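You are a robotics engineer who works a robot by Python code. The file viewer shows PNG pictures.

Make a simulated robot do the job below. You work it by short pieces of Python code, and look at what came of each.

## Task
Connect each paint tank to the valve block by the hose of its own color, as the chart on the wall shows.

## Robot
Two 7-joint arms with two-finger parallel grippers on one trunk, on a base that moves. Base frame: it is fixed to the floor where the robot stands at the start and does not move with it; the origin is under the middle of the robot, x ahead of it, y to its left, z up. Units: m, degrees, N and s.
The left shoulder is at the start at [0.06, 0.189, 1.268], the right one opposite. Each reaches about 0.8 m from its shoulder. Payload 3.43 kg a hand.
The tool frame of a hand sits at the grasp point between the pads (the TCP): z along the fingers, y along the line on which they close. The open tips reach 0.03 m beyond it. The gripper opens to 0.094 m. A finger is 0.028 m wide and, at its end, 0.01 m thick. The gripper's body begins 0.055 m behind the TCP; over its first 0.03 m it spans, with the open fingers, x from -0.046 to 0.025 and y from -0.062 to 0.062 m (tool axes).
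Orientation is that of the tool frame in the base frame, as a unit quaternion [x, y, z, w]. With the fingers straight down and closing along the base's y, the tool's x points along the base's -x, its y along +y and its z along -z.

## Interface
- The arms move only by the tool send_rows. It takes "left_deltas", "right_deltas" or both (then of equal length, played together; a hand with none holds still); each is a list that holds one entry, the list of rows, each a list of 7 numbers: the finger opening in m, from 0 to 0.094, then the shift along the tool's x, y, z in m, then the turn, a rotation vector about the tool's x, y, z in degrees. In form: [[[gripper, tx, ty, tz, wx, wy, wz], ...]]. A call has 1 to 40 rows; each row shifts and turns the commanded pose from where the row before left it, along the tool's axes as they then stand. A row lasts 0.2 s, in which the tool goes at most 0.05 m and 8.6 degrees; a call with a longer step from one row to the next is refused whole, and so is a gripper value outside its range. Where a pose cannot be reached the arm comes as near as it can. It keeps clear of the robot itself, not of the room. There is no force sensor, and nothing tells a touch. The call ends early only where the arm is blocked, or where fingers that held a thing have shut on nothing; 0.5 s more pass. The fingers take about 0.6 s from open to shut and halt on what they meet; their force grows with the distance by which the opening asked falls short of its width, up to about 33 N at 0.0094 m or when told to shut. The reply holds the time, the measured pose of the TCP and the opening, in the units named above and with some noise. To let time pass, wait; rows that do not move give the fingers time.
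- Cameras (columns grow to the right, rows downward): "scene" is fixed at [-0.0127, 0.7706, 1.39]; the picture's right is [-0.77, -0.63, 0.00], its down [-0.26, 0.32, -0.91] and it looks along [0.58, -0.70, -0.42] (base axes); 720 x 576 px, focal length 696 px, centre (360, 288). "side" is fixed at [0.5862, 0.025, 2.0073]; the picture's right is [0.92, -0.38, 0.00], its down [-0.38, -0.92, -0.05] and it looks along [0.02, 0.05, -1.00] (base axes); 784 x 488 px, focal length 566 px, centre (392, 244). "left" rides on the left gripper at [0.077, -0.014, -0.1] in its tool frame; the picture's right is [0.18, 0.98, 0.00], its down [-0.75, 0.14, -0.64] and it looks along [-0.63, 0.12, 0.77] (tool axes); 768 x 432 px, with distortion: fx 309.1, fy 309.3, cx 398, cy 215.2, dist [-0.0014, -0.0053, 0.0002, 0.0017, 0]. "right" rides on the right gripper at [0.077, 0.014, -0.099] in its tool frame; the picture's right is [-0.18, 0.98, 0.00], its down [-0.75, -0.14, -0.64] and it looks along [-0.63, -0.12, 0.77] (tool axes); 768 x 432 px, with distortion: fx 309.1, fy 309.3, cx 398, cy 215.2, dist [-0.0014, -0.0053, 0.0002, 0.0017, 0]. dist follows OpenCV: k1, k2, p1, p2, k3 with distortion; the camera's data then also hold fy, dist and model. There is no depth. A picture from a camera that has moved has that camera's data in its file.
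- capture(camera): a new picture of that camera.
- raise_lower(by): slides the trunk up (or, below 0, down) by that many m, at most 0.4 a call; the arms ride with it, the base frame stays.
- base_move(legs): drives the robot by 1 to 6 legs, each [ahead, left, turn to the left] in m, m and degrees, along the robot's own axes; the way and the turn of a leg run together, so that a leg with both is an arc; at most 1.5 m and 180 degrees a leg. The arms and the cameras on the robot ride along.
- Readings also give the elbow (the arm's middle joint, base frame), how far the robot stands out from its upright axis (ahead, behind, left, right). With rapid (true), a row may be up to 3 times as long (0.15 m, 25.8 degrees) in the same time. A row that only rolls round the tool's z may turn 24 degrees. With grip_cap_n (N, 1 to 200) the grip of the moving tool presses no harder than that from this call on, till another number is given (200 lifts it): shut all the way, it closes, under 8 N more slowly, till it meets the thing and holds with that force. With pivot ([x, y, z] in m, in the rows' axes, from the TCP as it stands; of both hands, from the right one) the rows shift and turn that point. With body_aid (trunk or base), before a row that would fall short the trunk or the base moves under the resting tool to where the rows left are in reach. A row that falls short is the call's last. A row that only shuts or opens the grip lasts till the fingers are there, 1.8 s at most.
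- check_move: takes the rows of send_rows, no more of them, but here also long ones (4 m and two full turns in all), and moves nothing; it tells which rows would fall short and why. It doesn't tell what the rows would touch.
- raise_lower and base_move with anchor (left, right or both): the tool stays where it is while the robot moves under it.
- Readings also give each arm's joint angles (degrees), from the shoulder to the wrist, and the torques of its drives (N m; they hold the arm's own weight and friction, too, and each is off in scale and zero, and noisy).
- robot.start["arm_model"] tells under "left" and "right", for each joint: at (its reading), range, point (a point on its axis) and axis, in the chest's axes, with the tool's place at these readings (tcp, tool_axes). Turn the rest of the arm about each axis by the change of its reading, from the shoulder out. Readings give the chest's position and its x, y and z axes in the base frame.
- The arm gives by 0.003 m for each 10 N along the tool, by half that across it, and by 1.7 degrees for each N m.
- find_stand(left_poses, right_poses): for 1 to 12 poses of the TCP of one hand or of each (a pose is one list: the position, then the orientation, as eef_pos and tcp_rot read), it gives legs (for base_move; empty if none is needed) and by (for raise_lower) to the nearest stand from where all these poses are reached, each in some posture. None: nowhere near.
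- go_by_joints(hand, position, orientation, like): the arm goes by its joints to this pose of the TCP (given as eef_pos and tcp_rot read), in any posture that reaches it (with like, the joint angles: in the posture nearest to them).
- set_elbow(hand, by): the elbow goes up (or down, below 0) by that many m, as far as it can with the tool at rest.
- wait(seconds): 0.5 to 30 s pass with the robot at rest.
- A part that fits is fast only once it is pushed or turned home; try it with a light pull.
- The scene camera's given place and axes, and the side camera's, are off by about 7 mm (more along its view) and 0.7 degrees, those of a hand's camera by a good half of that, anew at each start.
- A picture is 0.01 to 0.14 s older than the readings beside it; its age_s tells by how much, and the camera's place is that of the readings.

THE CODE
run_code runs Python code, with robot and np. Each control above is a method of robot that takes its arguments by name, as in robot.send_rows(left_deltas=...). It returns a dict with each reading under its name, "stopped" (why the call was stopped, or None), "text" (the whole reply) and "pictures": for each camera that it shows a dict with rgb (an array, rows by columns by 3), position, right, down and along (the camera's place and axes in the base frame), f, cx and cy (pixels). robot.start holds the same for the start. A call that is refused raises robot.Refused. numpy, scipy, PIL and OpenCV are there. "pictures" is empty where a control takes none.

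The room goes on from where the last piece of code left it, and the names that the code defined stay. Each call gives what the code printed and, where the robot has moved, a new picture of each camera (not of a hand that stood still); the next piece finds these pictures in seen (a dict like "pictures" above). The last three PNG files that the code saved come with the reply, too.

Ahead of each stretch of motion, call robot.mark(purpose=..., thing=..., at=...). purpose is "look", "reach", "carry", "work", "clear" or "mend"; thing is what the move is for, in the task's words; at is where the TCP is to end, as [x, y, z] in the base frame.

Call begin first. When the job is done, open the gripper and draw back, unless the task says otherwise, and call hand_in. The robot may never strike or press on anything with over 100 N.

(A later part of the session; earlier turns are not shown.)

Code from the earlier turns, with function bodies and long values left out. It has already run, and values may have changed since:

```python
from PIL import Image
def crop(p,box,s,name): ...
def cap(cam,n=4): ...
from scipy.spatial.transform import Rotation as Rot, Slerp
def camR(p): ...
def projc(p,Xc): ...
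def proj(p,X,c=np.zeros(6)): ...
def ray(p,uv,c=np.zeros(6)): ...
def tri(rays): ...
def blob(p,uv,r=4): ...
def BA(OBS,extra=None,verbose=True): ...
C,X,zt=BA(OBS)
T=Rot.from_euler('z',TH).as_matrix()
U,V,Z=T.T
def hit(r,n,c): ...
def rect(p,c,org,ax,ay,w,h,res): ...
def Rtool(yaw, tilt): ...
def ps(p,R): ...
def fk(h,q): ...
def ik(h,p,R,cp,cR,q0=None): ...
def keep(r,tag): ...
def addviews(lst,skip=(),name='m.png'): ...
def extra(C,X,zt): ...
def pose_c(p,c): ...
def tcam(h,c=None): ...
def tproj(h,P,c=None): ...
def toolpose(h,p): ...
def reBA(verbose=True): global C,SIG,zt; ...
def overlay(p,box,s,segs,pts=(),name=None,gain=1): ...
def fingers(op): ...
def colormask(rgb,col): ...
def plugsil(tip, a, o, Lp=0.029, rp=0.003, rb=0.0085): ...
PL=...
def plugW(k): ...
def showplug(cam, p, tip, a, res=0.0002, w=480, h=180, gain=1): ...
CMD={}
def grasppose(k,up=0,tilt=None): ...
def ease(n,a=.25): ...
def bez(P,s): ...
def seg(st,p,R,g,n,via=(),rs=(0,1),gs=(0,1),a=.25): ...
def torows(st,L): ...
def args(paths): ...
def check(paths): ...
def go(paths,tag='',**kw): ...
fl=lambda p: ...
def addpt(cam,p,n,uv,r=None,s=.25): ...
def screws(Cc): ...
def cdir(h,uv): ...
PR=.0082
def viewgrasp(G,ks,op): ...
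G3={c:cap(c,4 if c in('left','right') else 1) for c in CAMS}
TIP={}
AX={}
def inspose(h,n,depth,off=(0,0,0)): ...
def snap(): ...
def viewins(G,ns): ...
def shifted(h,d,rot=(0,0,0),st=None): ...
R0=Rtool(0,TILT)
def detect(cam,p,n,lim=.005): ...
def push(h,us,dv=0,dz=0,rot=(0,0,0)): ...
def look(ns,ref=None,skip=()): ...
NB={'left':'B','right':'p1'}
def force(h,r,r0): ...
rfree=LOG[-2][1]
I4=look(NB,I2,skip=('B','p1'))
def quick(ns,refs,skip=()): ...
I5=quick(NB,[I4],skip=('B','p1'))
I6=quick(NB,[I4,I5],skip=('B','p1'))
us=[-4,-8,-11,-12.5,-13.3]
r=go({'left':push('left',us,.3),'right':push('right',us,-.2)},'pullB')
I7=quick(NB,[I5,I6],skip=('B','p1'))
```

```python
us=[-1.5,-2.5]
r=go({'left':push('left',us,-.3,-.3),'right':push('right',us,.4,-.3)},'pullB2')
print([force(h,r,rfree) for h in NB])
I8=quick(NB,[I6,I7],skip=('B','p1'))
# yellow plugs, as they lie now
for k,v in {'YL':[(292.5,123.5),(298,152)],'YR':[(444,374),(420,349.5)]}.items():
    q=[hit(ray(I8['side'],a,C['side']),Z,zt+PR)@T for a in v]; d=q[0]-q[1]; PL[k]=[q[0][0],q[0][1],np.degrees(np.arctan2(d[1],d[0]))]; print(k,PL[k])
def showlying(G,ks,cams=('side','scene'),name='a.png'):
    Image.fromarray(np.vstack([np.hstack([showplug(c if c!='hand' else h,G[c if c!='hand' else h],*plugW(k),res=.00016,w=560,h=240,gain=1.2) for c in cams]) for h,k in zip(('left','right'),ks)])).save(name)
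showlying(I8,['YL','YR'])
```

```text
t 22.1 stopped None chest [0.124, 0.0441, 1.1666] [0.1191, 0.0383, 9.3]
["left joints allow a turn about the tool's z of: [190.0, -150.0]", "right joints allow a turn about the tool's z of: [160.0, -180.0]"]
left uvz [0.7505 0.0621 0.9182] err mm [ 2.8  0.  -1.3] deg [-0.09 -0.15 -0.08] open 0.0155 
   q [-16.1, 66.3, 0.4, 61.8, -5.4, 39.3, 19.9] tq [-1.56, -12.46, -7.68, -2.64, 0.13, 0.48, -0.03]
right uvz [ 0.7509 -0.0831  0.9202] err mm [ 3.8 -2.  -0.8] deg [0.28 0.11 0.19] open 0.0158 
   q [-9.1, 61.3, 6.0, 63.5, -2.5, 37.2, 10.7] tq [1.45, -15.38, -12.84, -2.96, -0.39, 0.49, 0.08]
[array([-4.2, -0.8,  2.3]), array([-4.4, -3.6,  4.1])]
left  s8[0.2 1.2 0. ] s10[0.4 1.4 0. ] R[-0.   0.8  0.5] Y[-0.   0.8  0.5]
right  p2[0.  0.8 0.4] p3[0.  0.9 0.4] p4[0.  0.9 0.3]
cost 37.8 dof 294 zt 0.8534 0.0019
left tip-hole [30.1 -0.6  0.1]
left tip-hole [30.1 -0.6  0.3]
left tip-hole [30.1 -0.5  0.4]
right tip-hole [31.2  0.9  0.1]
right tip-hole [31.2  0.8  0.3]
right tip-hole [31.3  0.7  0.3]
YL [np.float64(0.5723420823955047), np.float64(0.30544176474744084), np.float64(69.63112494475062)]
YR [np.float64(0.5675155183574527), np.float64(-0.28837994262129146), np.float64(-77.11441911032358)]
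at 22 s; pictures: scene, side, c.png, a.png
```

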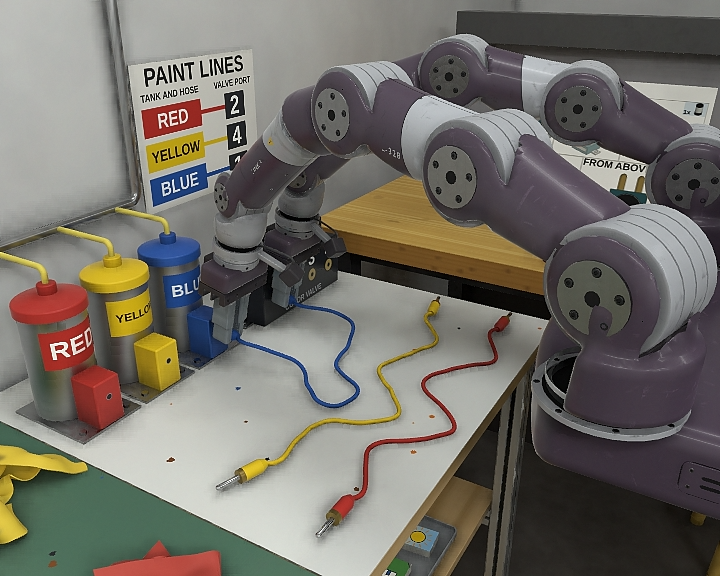

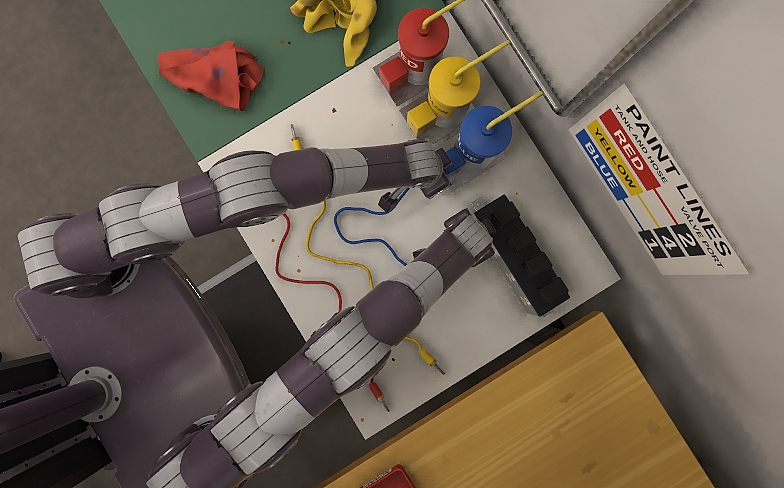

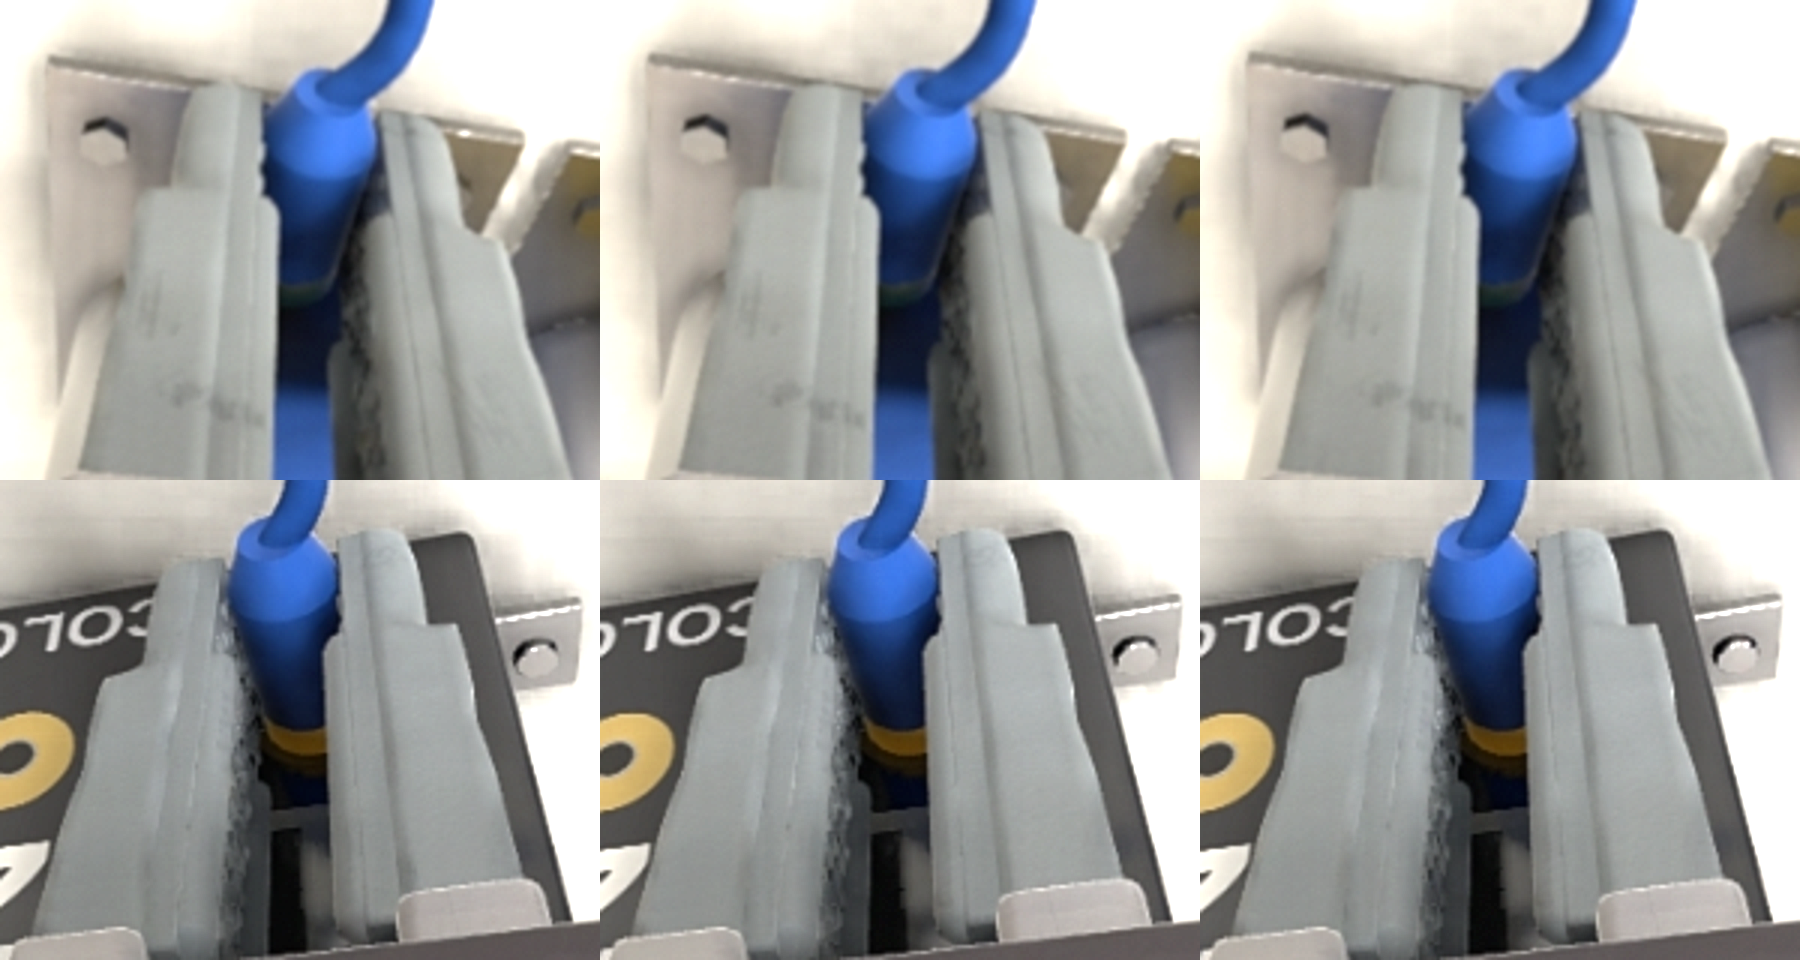

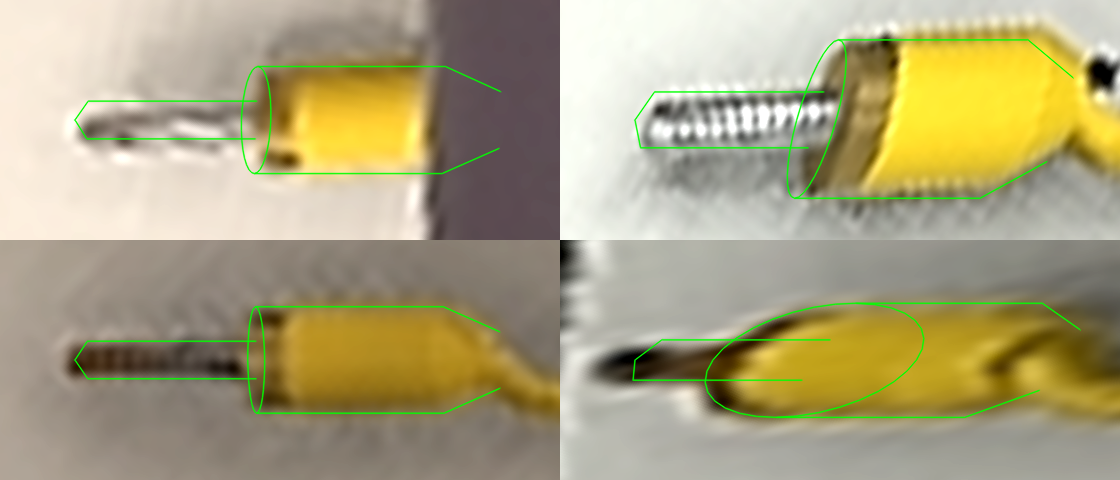

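```python
def nudge(k,da,dl,dy):
    y=np.radians(PL[k][2]); PL[k]=[PL[k][0]+1e-3*(da*np.cos(y)-dl*np.sin(y)),PL[k][1]+1e-3*(da*np.sin(y)+dl*np.cos(y)),PL[k][2]+dy]
nudge('YL',-1.5,1.2,3); nudge('YR',.8,0,0)
def release(h,du=2.2,op=.034):
    p,R,_=shifted(h,(du,0,0)); return [[p,R,.022],[p,R,op],[p,R,op],[p-R[:,2]*.008,R,op],[p-R[:,2]*.022,R,op]]
paths={}
for h,k in [('left','YL'),('right','YR')]:
    L=release(h); paths[h]=L
robot.mark(purpose='clear',thing='blue hose',at=fl(paths['left'][-1][0]))
nxt={h:seg(paths[h][-1],*grasppose(k,.03),.045,13,via=[paths[h][-1][0]+Z*.03-U*.03,grasppose(k,.085)[0]],rs=(.05,1)) for h,k in [('left','YL'),('right','YR')]}
check({h:paths[h]+nxt[h] for h in paths})
r=go(paths,'relB')
assert r['stopped'] is None and r['left_opening']>.03 and r['right_opening']>.03
RB=snap()
robot.mark(purpose='reach',thing='yellow hose',at=fl(grasppose('YL')[0]))
r=go(nxt,'preY')
Y1=snap(); addviews([(h,G[h]) for G in(RB,Y1) for h in('left','right')],skip=('B','p1'),name=None); reBA(False)
def offs(G):
    for h in ['left','right']:
        o,R=toolpose(h,G[h]); print(h,'tool-cmd',np.round((o-CMD[h][0])@T*1e3,1),np.round(Rot.from_matrix(R@CMD[h][1].T).as_rotvec(degrees=True)@T,2))
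offs(Y1)
showlying(Y1,['YL','YR'],('side','scene','hand'))
Image.fromarray(np.hstack([overlay(RB[h],(290,60,510,280),3.5,[],gain=1.8) for h in('left','right')])).save('b.png')
```

```text
left_deltas 18 0.0364 7.17
right_deltas 18 0.0328 7.61
every row is in reach
t 23.5 stopped None chest [0.1213, 0.0415, 1.1683] [0.119, 0.0383, 9.3]
["left joints allow a turn about the tool's z of: [190.0, -150.0]", "right joints allow a turn about the tool's z of: [160.0, -180.0]"]
left uvz [0.7437 0.0602 0.942 ] err mm [-1.4 -1.8  1. ] deg [-0.08 -0.03 -0.08] open 0.0337 
   q [-16.3, 62.9, 0.5, 64.3, -5.3, 40.2, 20.0] tq [-0.81, -11.96, -8.31, -3.85, 0.03, -0.08, -0.11]
right uvz [ 0.7439 -0.0812  0.9403] err mm [-0.9  0.  -2.2] deg [-0.13  0.04 -0.32] open 0.0336 
   q [-9.4, 57.9, 6.2, 66.0, -3.5, 38.0, 12.2] tq [-0.38, -14.42, -13.98, -3.82, 0.02, -0.21, 0.01]
t 26.4 stopped None chest [0.1209, 0.0428, 1.1719] [0.119, 0.0383, 9.3]
["left joints allow a turn about the tool's z of: [280.0, -70.0]", "right joints allow a turn about the tool's z of: [70.0, -280.0]"]
left uvz [0.5539 0.253  0.9152] err mm [-0.8 -0.1  1.1] deg [-0.11  0.06  0.  ] open 0.0455 
   q [0.4, 31.6, 26.4, 103.4, -38.0, 18.7, 108.4] tq [-0.51, -8.35, -6.73, -1.87, 0.02, 0.13, -0.08]
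right uvz [ 0.5556 -0.237   0.9132] err mm [-0.1 -0.3 -0.9] deg [ 0.16  0.28 -0.07] open 0.0456 
   q [4.7, 27.6, 35.2, 95.7, -32.9, 21.2, 103.1] tq [-0.12, -10.23, -11.05, -2.43, -0.08, 0.08, 0.05]
left  s8[1. 0. 0.] s10[1.2 0.2 0. ] R[-0.  -1.9  1.2] Y[-0.  -1.1  1.4]
right  p3[ 0.  -1.5 -0.3] p4[ 0.  -1.9 -0.3]
left  s9[0.2 1.4 0. ] R[0.  1.1 0.5]
right  s1[0.1 0.3 0. ] s2[0.3 0.  0. ]
cost 41.3 dof 314 zt 0.8535 0.0018
left tool-cmd [0.  0.6 0.7] [-0.15  0.02 -0.14]
right tool-cmd [ 0.3 -0.  -0.1] [0.14 0.18 0.07]
at 26 s; pictures: scene, right, left, side, a.png, b.png
```

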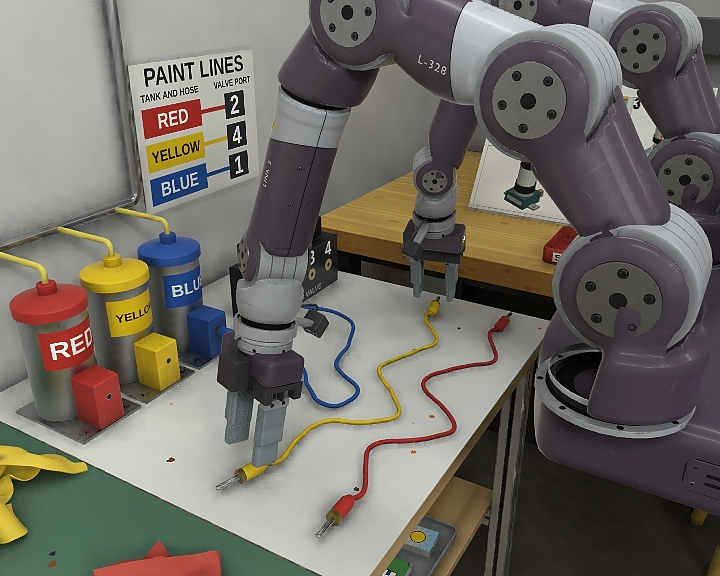

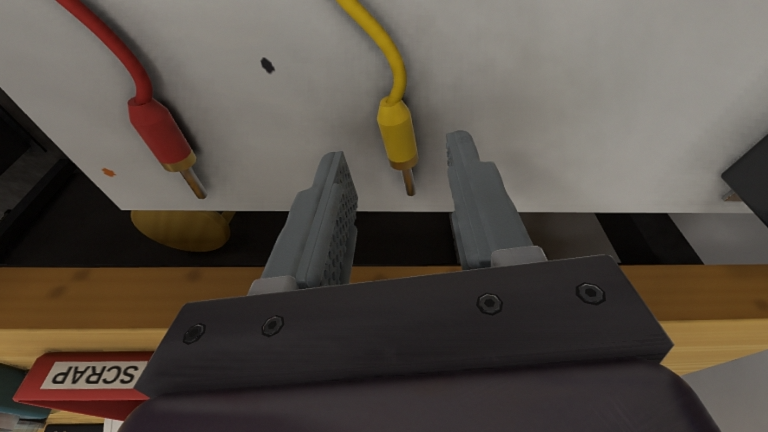

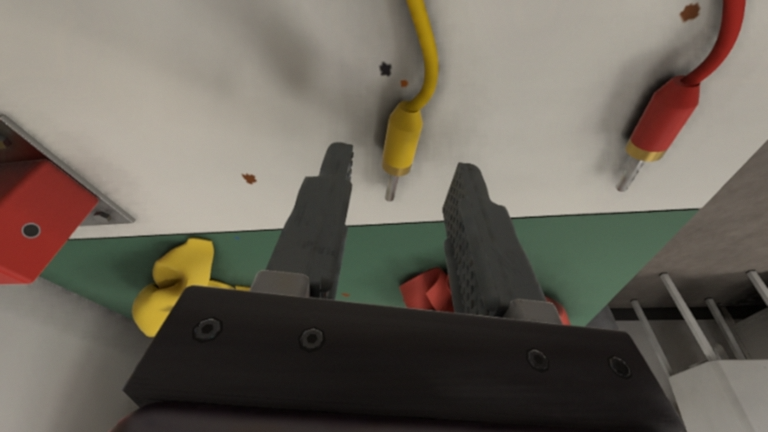

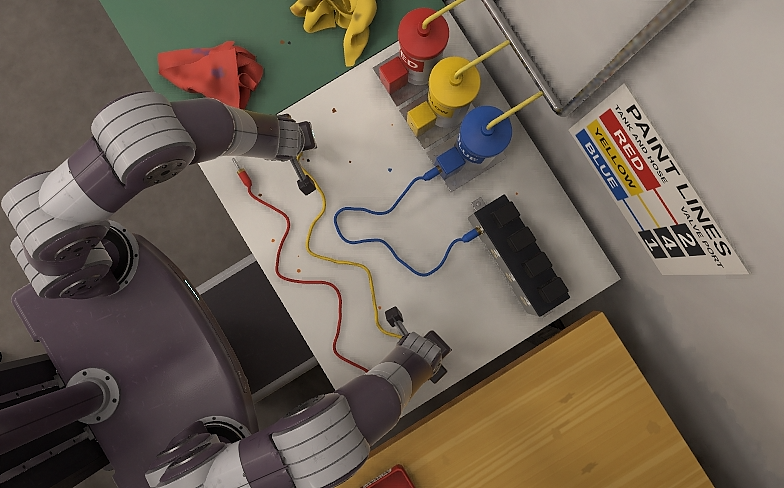

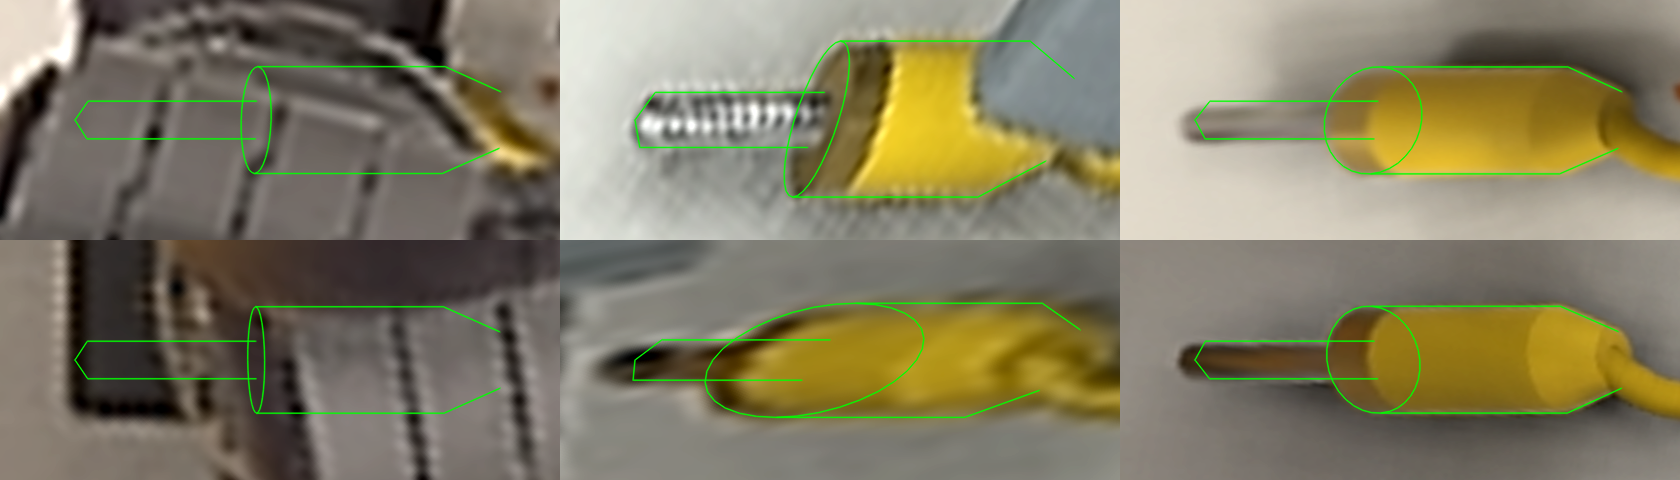

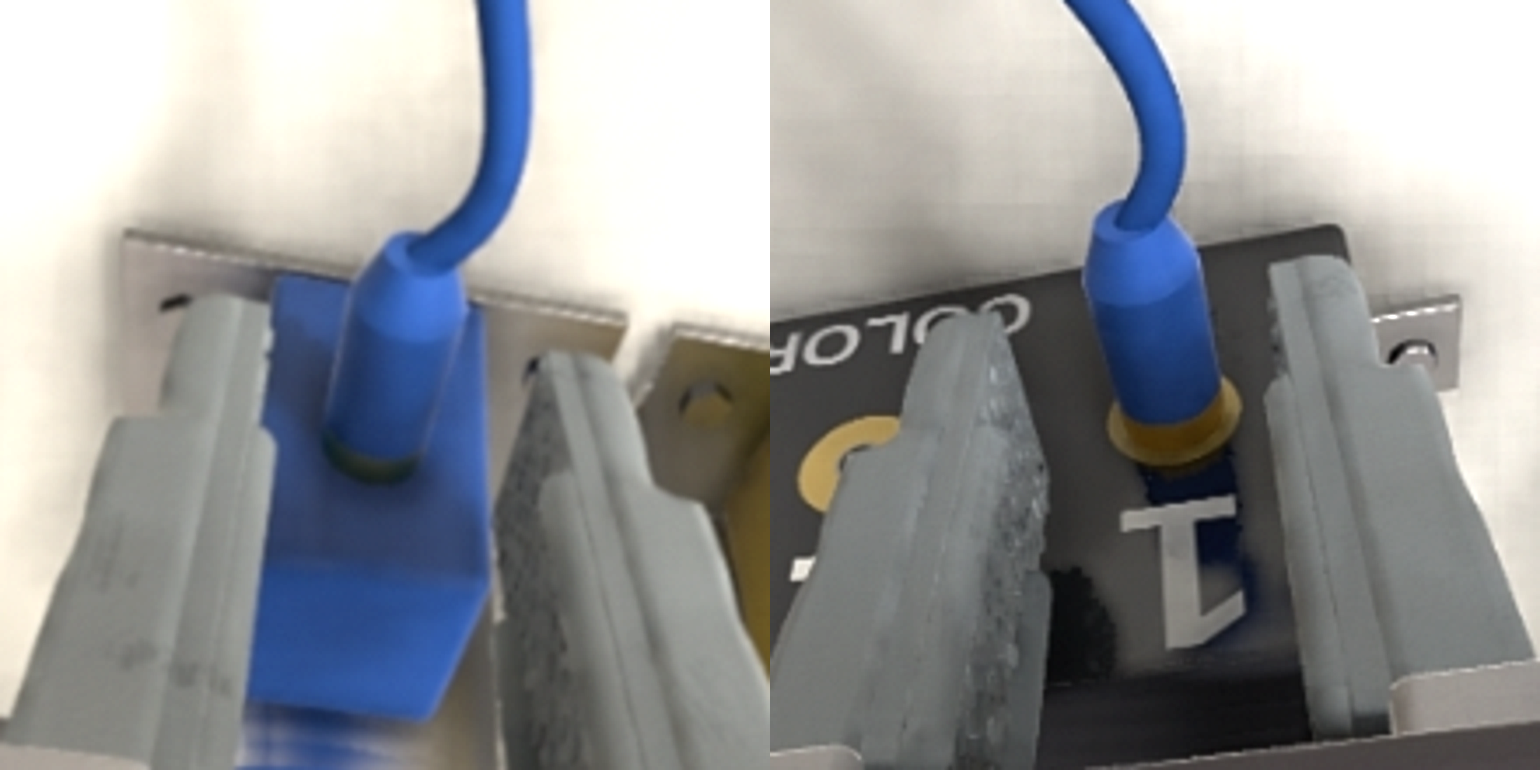

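```python
nudge('YL',0,.7,.7); nudge('YR',0,.1,.2)
paths={}
for h,k,dz in [('left','YL',-.0012),('right','YR',-.0006)]:
    L=seg(CMD[h],*grasppose(k,dz),.032,4,a=.4); paths[h]=L+[[L[-1][0],L[-1][1],g] for g in(.026,.02,.014,0)]
r=go(paths,'closeY')
Y2=snap(); addviews([(h,Y2[h]) for h in('left','right')],skip=('B','p1'),name=None)
for G in (Y1,Y2):
    for n in ('s7','s11'):
        d=detect('left',G['left'],n); 
        if d: print(n,d[0],d[1],d[3]); addpt('left',G['left'],n,d[0],None,.3)
reBA(False)
viewgrasp(Y2,['YL','YR'],.016)
Image.fromarray(np.hstack([overlay(G[h],(365,120,435,260),6,[],gain=1.5) for h in('left','right') for G in(G3,Y2)])).save('c.png')
TIPB={h:TIP[h].copy() for h in TIP}
for h,k in [('left','YL'),('right','YR')]:
    o,R=toolpose(h,Y2[h]); tip,a=plugW(k); o3,R3=toolpose(h,G3[h]); print(h,R.T@(tip-o),R.T@a,'blue',TIPB[h],AX[h],'z',o[2],o3[2])
```

```text
t 29.6 stopped None chest [0.1208, 0.0429, 1.1719] [0.1191, 0.0383, 9.3]
["left joints allow a turn about the tool's z of: [300.0, -70.0]", "right joints allow a turn about the tool's z of: [70.0, -290.0]"]
left uvz [0.5548 0.2527 0.8827] err mm [ 0.2 -0.5 -0.3] deg [-0.5   0.19 -0.29] open 0.0157 
   q [0.3, 34.9, 30.6, 98.6, -42.6, 16.6, 113.9] tq [-0.31, -8.75, -6.52, -1.45, -0.04, 0.1, -0.14]
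right uvz [ 0.556  -0.2377  0.8826] err mm [ 0.4 -0.9 -1. ] deg [-0.01  0.43 -0.29] open 0.0158 
   q [4.5, 31.0, 39.0, 91.2, -37.9, 19.1, 108.6] tq [-0.17, -10.74, -10.83, -2.11, -0.12, 0.01, 0.01]
left  s9[ 0.4 -0.2  0. ]
right  s1[-0.8 -1.   0. ] s2[-0.6 -0.8  0. ]
s11 [385.8301  69.6627] False [-0.0001  0.0001  0.    ]
left s11 [385.8301  69.6627] [0.2 0.3]
s7 [740.4098  55.876 ] False [ 0.     -0.0007  0.    ]
left s7 [740.4098  55.876 ] [ 1.3 -2. ]
s11 [383.2903 111.1584] False [-0.     -0.0004  0.    ]
left s11 [383.2903 111.1584] [-0.1 -0.8]
cost 42.7 dof 326 zt 0.8536 0.0018
left [ 0.5 -0.6  0.5] [-0.39  0.13 -0.22]
right [ 0.2  0.6 -0.5] [-0.16  0.25 -0.14]
left [-0.0488  0.0009  0.0322] [-0.9796  0.0038  0.2009] blue [-0.0476  0.0002  0.0312] [-0.9781  0.      0.2079] z 0.8835649120562397 0.8830697640897677
right [-0.0487 -0.0001  0.0322] [-0.9778  0.0025  0.2096] blue [-0.0492 -0.0004  0.0324] [-0.9781  0.      0.2079] z 0.8831413613737498 0.883531957517224
at 30 s; pictures: scene, right, left, side, a.png, b.png, c.png
```

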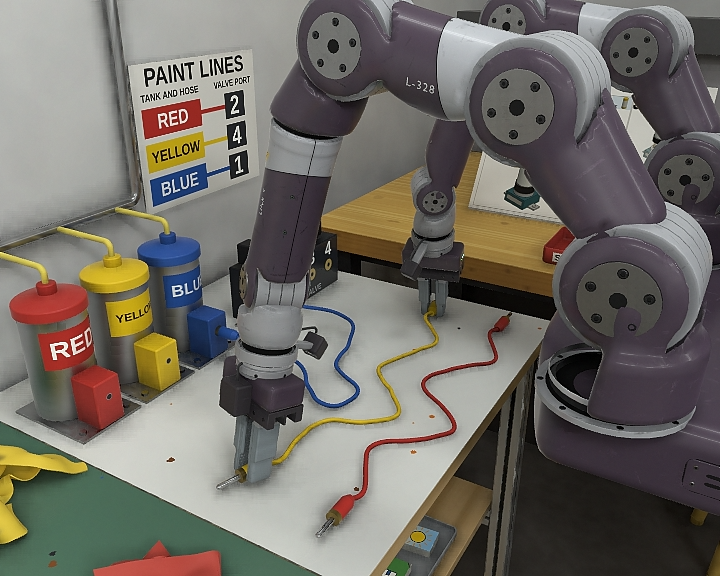

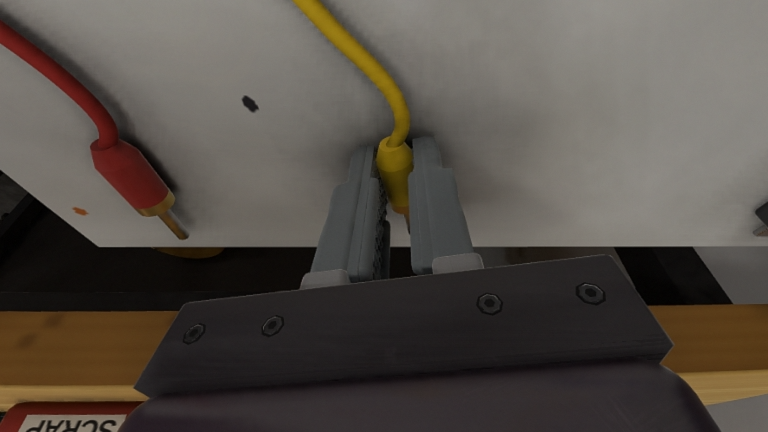

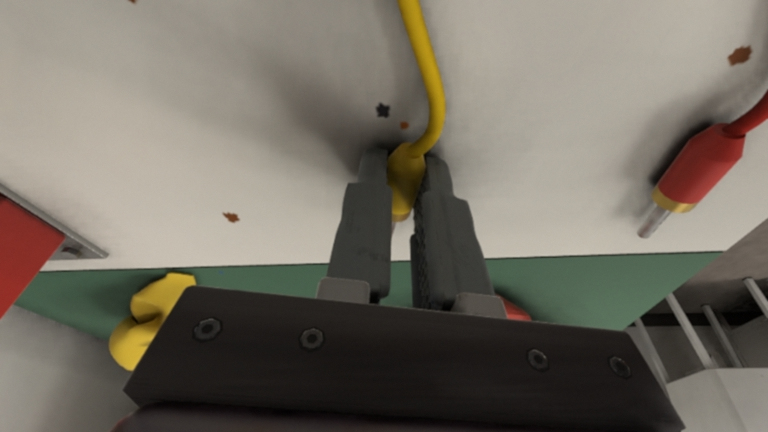

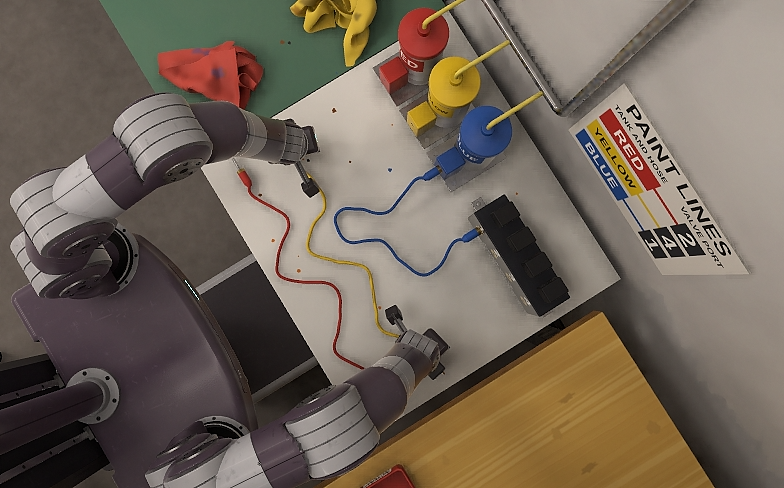

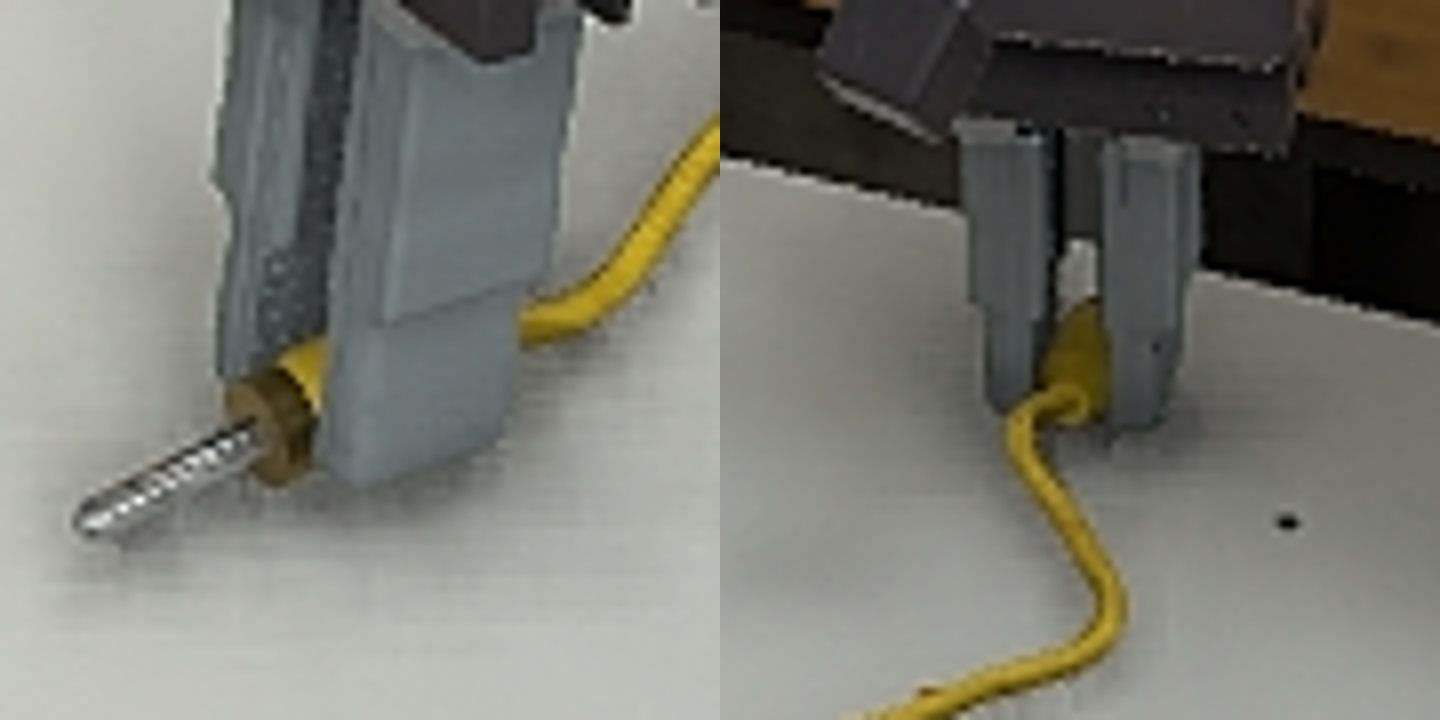

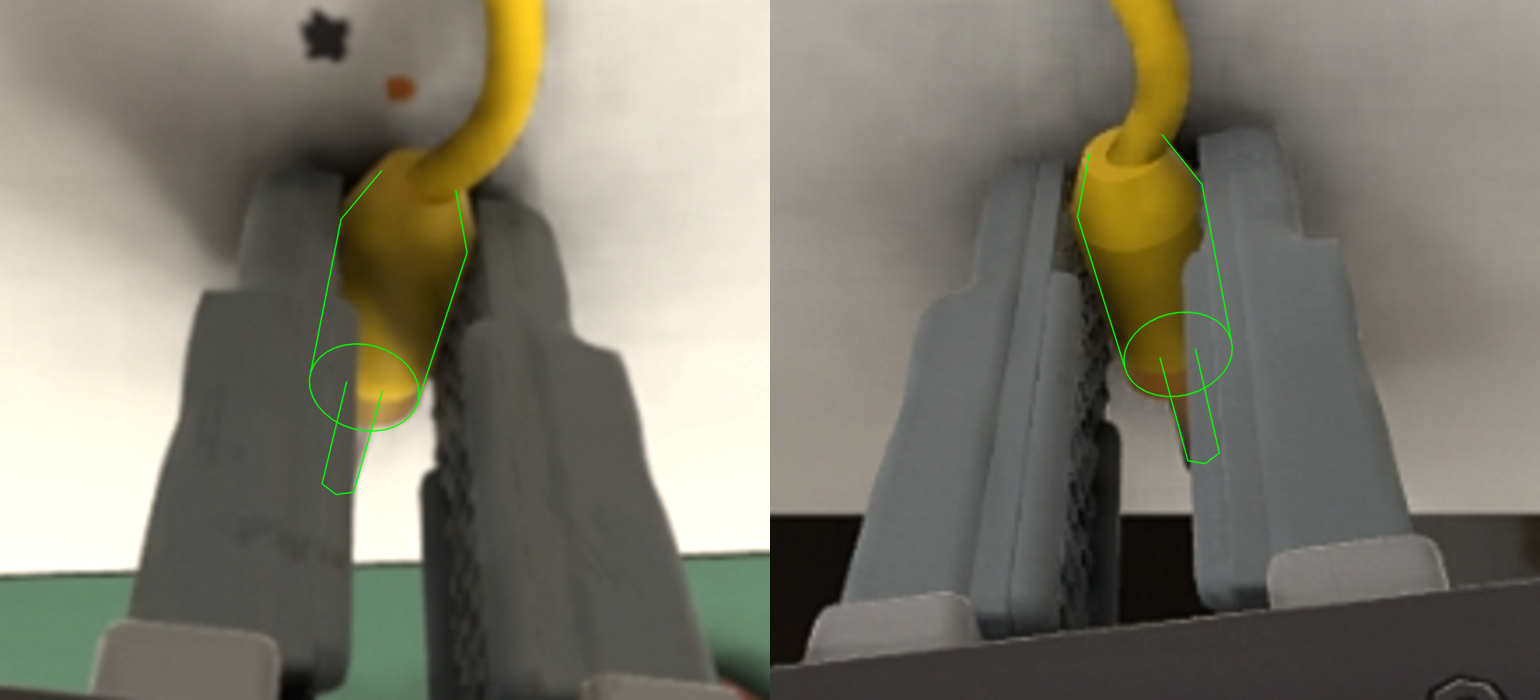

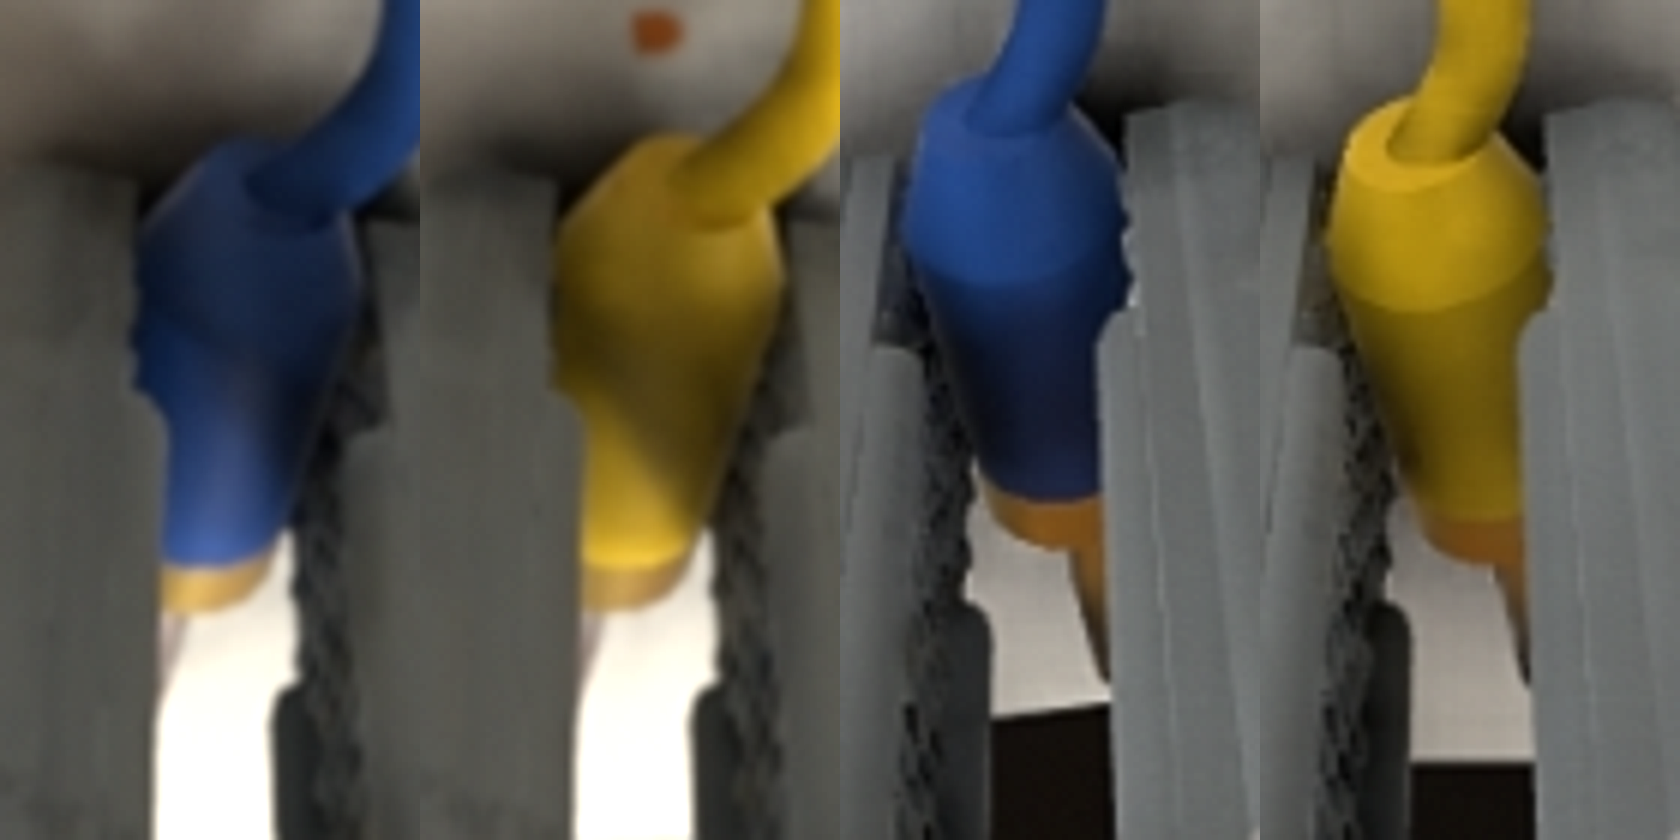

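```python
TIPB['left']=TIPB['left']-R0.T@T@np.array([.6,-.5,.3])*1e-3; TIPB['right']=TIPB['right']-R0.T@T@np.array([1.7,.7,.3])*1e-3
TIP['left']=TIPB['left']+R0.T@T@np.array([.4,0,-.6])*1e-3; TIP['right']=TIPB['right']+R0.T@T@np.array([1.9,0,.4])*1e-3
NY={'left':'Y','right':'p4'}
paths={}
for h,n in NY.items():
    p,R=inspose(h,n,-.005,(.0007,.0005,0) if h=='left' else (.0007,-.0002,.0008)); p,R,_=shifted(h,(0,0,0),(0,-.6 if h=='left' else -.2,0),st=[p,R,0])
    paths[h]=seg(CMD[h],p,R,0,16,via=[CMD[h][0]+Z*.13,p-U*.06+Z*.05],rs=(.1,.92))
check({h:paths[h]+[[*inspose(h,n,.04),0]] for h,n in NY.items()})
robot.mark(purpose='carry',thing='yellow hose',at=fl(paths['left'][-1][0]))
r=go(paths,'carryY'); rfree=r
J1=look(NY,Y2,skip=('B','p1','Y','p4'))
```

```text
left_deltas 17 0.0445 6.8
right_deltas 17 0.0444 7.13
every row is in reach
t 31.1 stopped stopped in row 5 (left hand): the held thing left the tool; the commanded pose is now the measured one chest [0.1209, 0.0428, 1.1719] [0.119, 0.0383, 9.3]
["left joints allow a turn about the tool's z of: [270.0, -80.0]", "right joints allow a turn about the tool's z of: [90.0, -260.0]", 'stopped in row 5 (left hand): the held thing left the tool; the commanded pose is now the measured one']
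left uvz [0.5679 0.2414 0.9456] err mm [-148.4   74.3   26.1] deg [-0.1   0.61 62.39] open 0.0001 
   q [-1.2, 29.6, 21.7, 105.5, -32.2, 20.8, 93.6] tq [0.32, -8.6, -6.43, -1.95, -0.13, 0.01, -0.09]
right uvz [ 0.5684 -0.2385  0.9435] err mm [-146.4    4.4   23. ] deg [ -0.09   0.22 -65.59] open 0.0 
   q [5.2, 25.3, 30.9, 98.5, -29.3, 21.9, 87.2] tq [-0.26, -10.04, -10.77, -2.69, -0.17, -0.03, 0.04]
left  s9[-1.5 -1.1  0. ] s10[-1.9 -0.6  0. ] R[ 0.   0.2 -1.2] s11[-0.9 -1.   0. ]
right  s1[-0.8 -0.3  0. ]
cost 44.4 dof 336 zt 0.8535 0.0018
left tool-cmd [-148.4   74.5   25.4] [-0.27  0.49 62.35] tip-hole [-181.8  121.4   25.1]
right tool-cmd [-146.5    4.1   24. ] [  0.1    0.02 -65.41] tip-hole [-184.   -45.5   24.8]
at 31 s; pictures: scene, right, left, side, a.png, b.png, c.png
```

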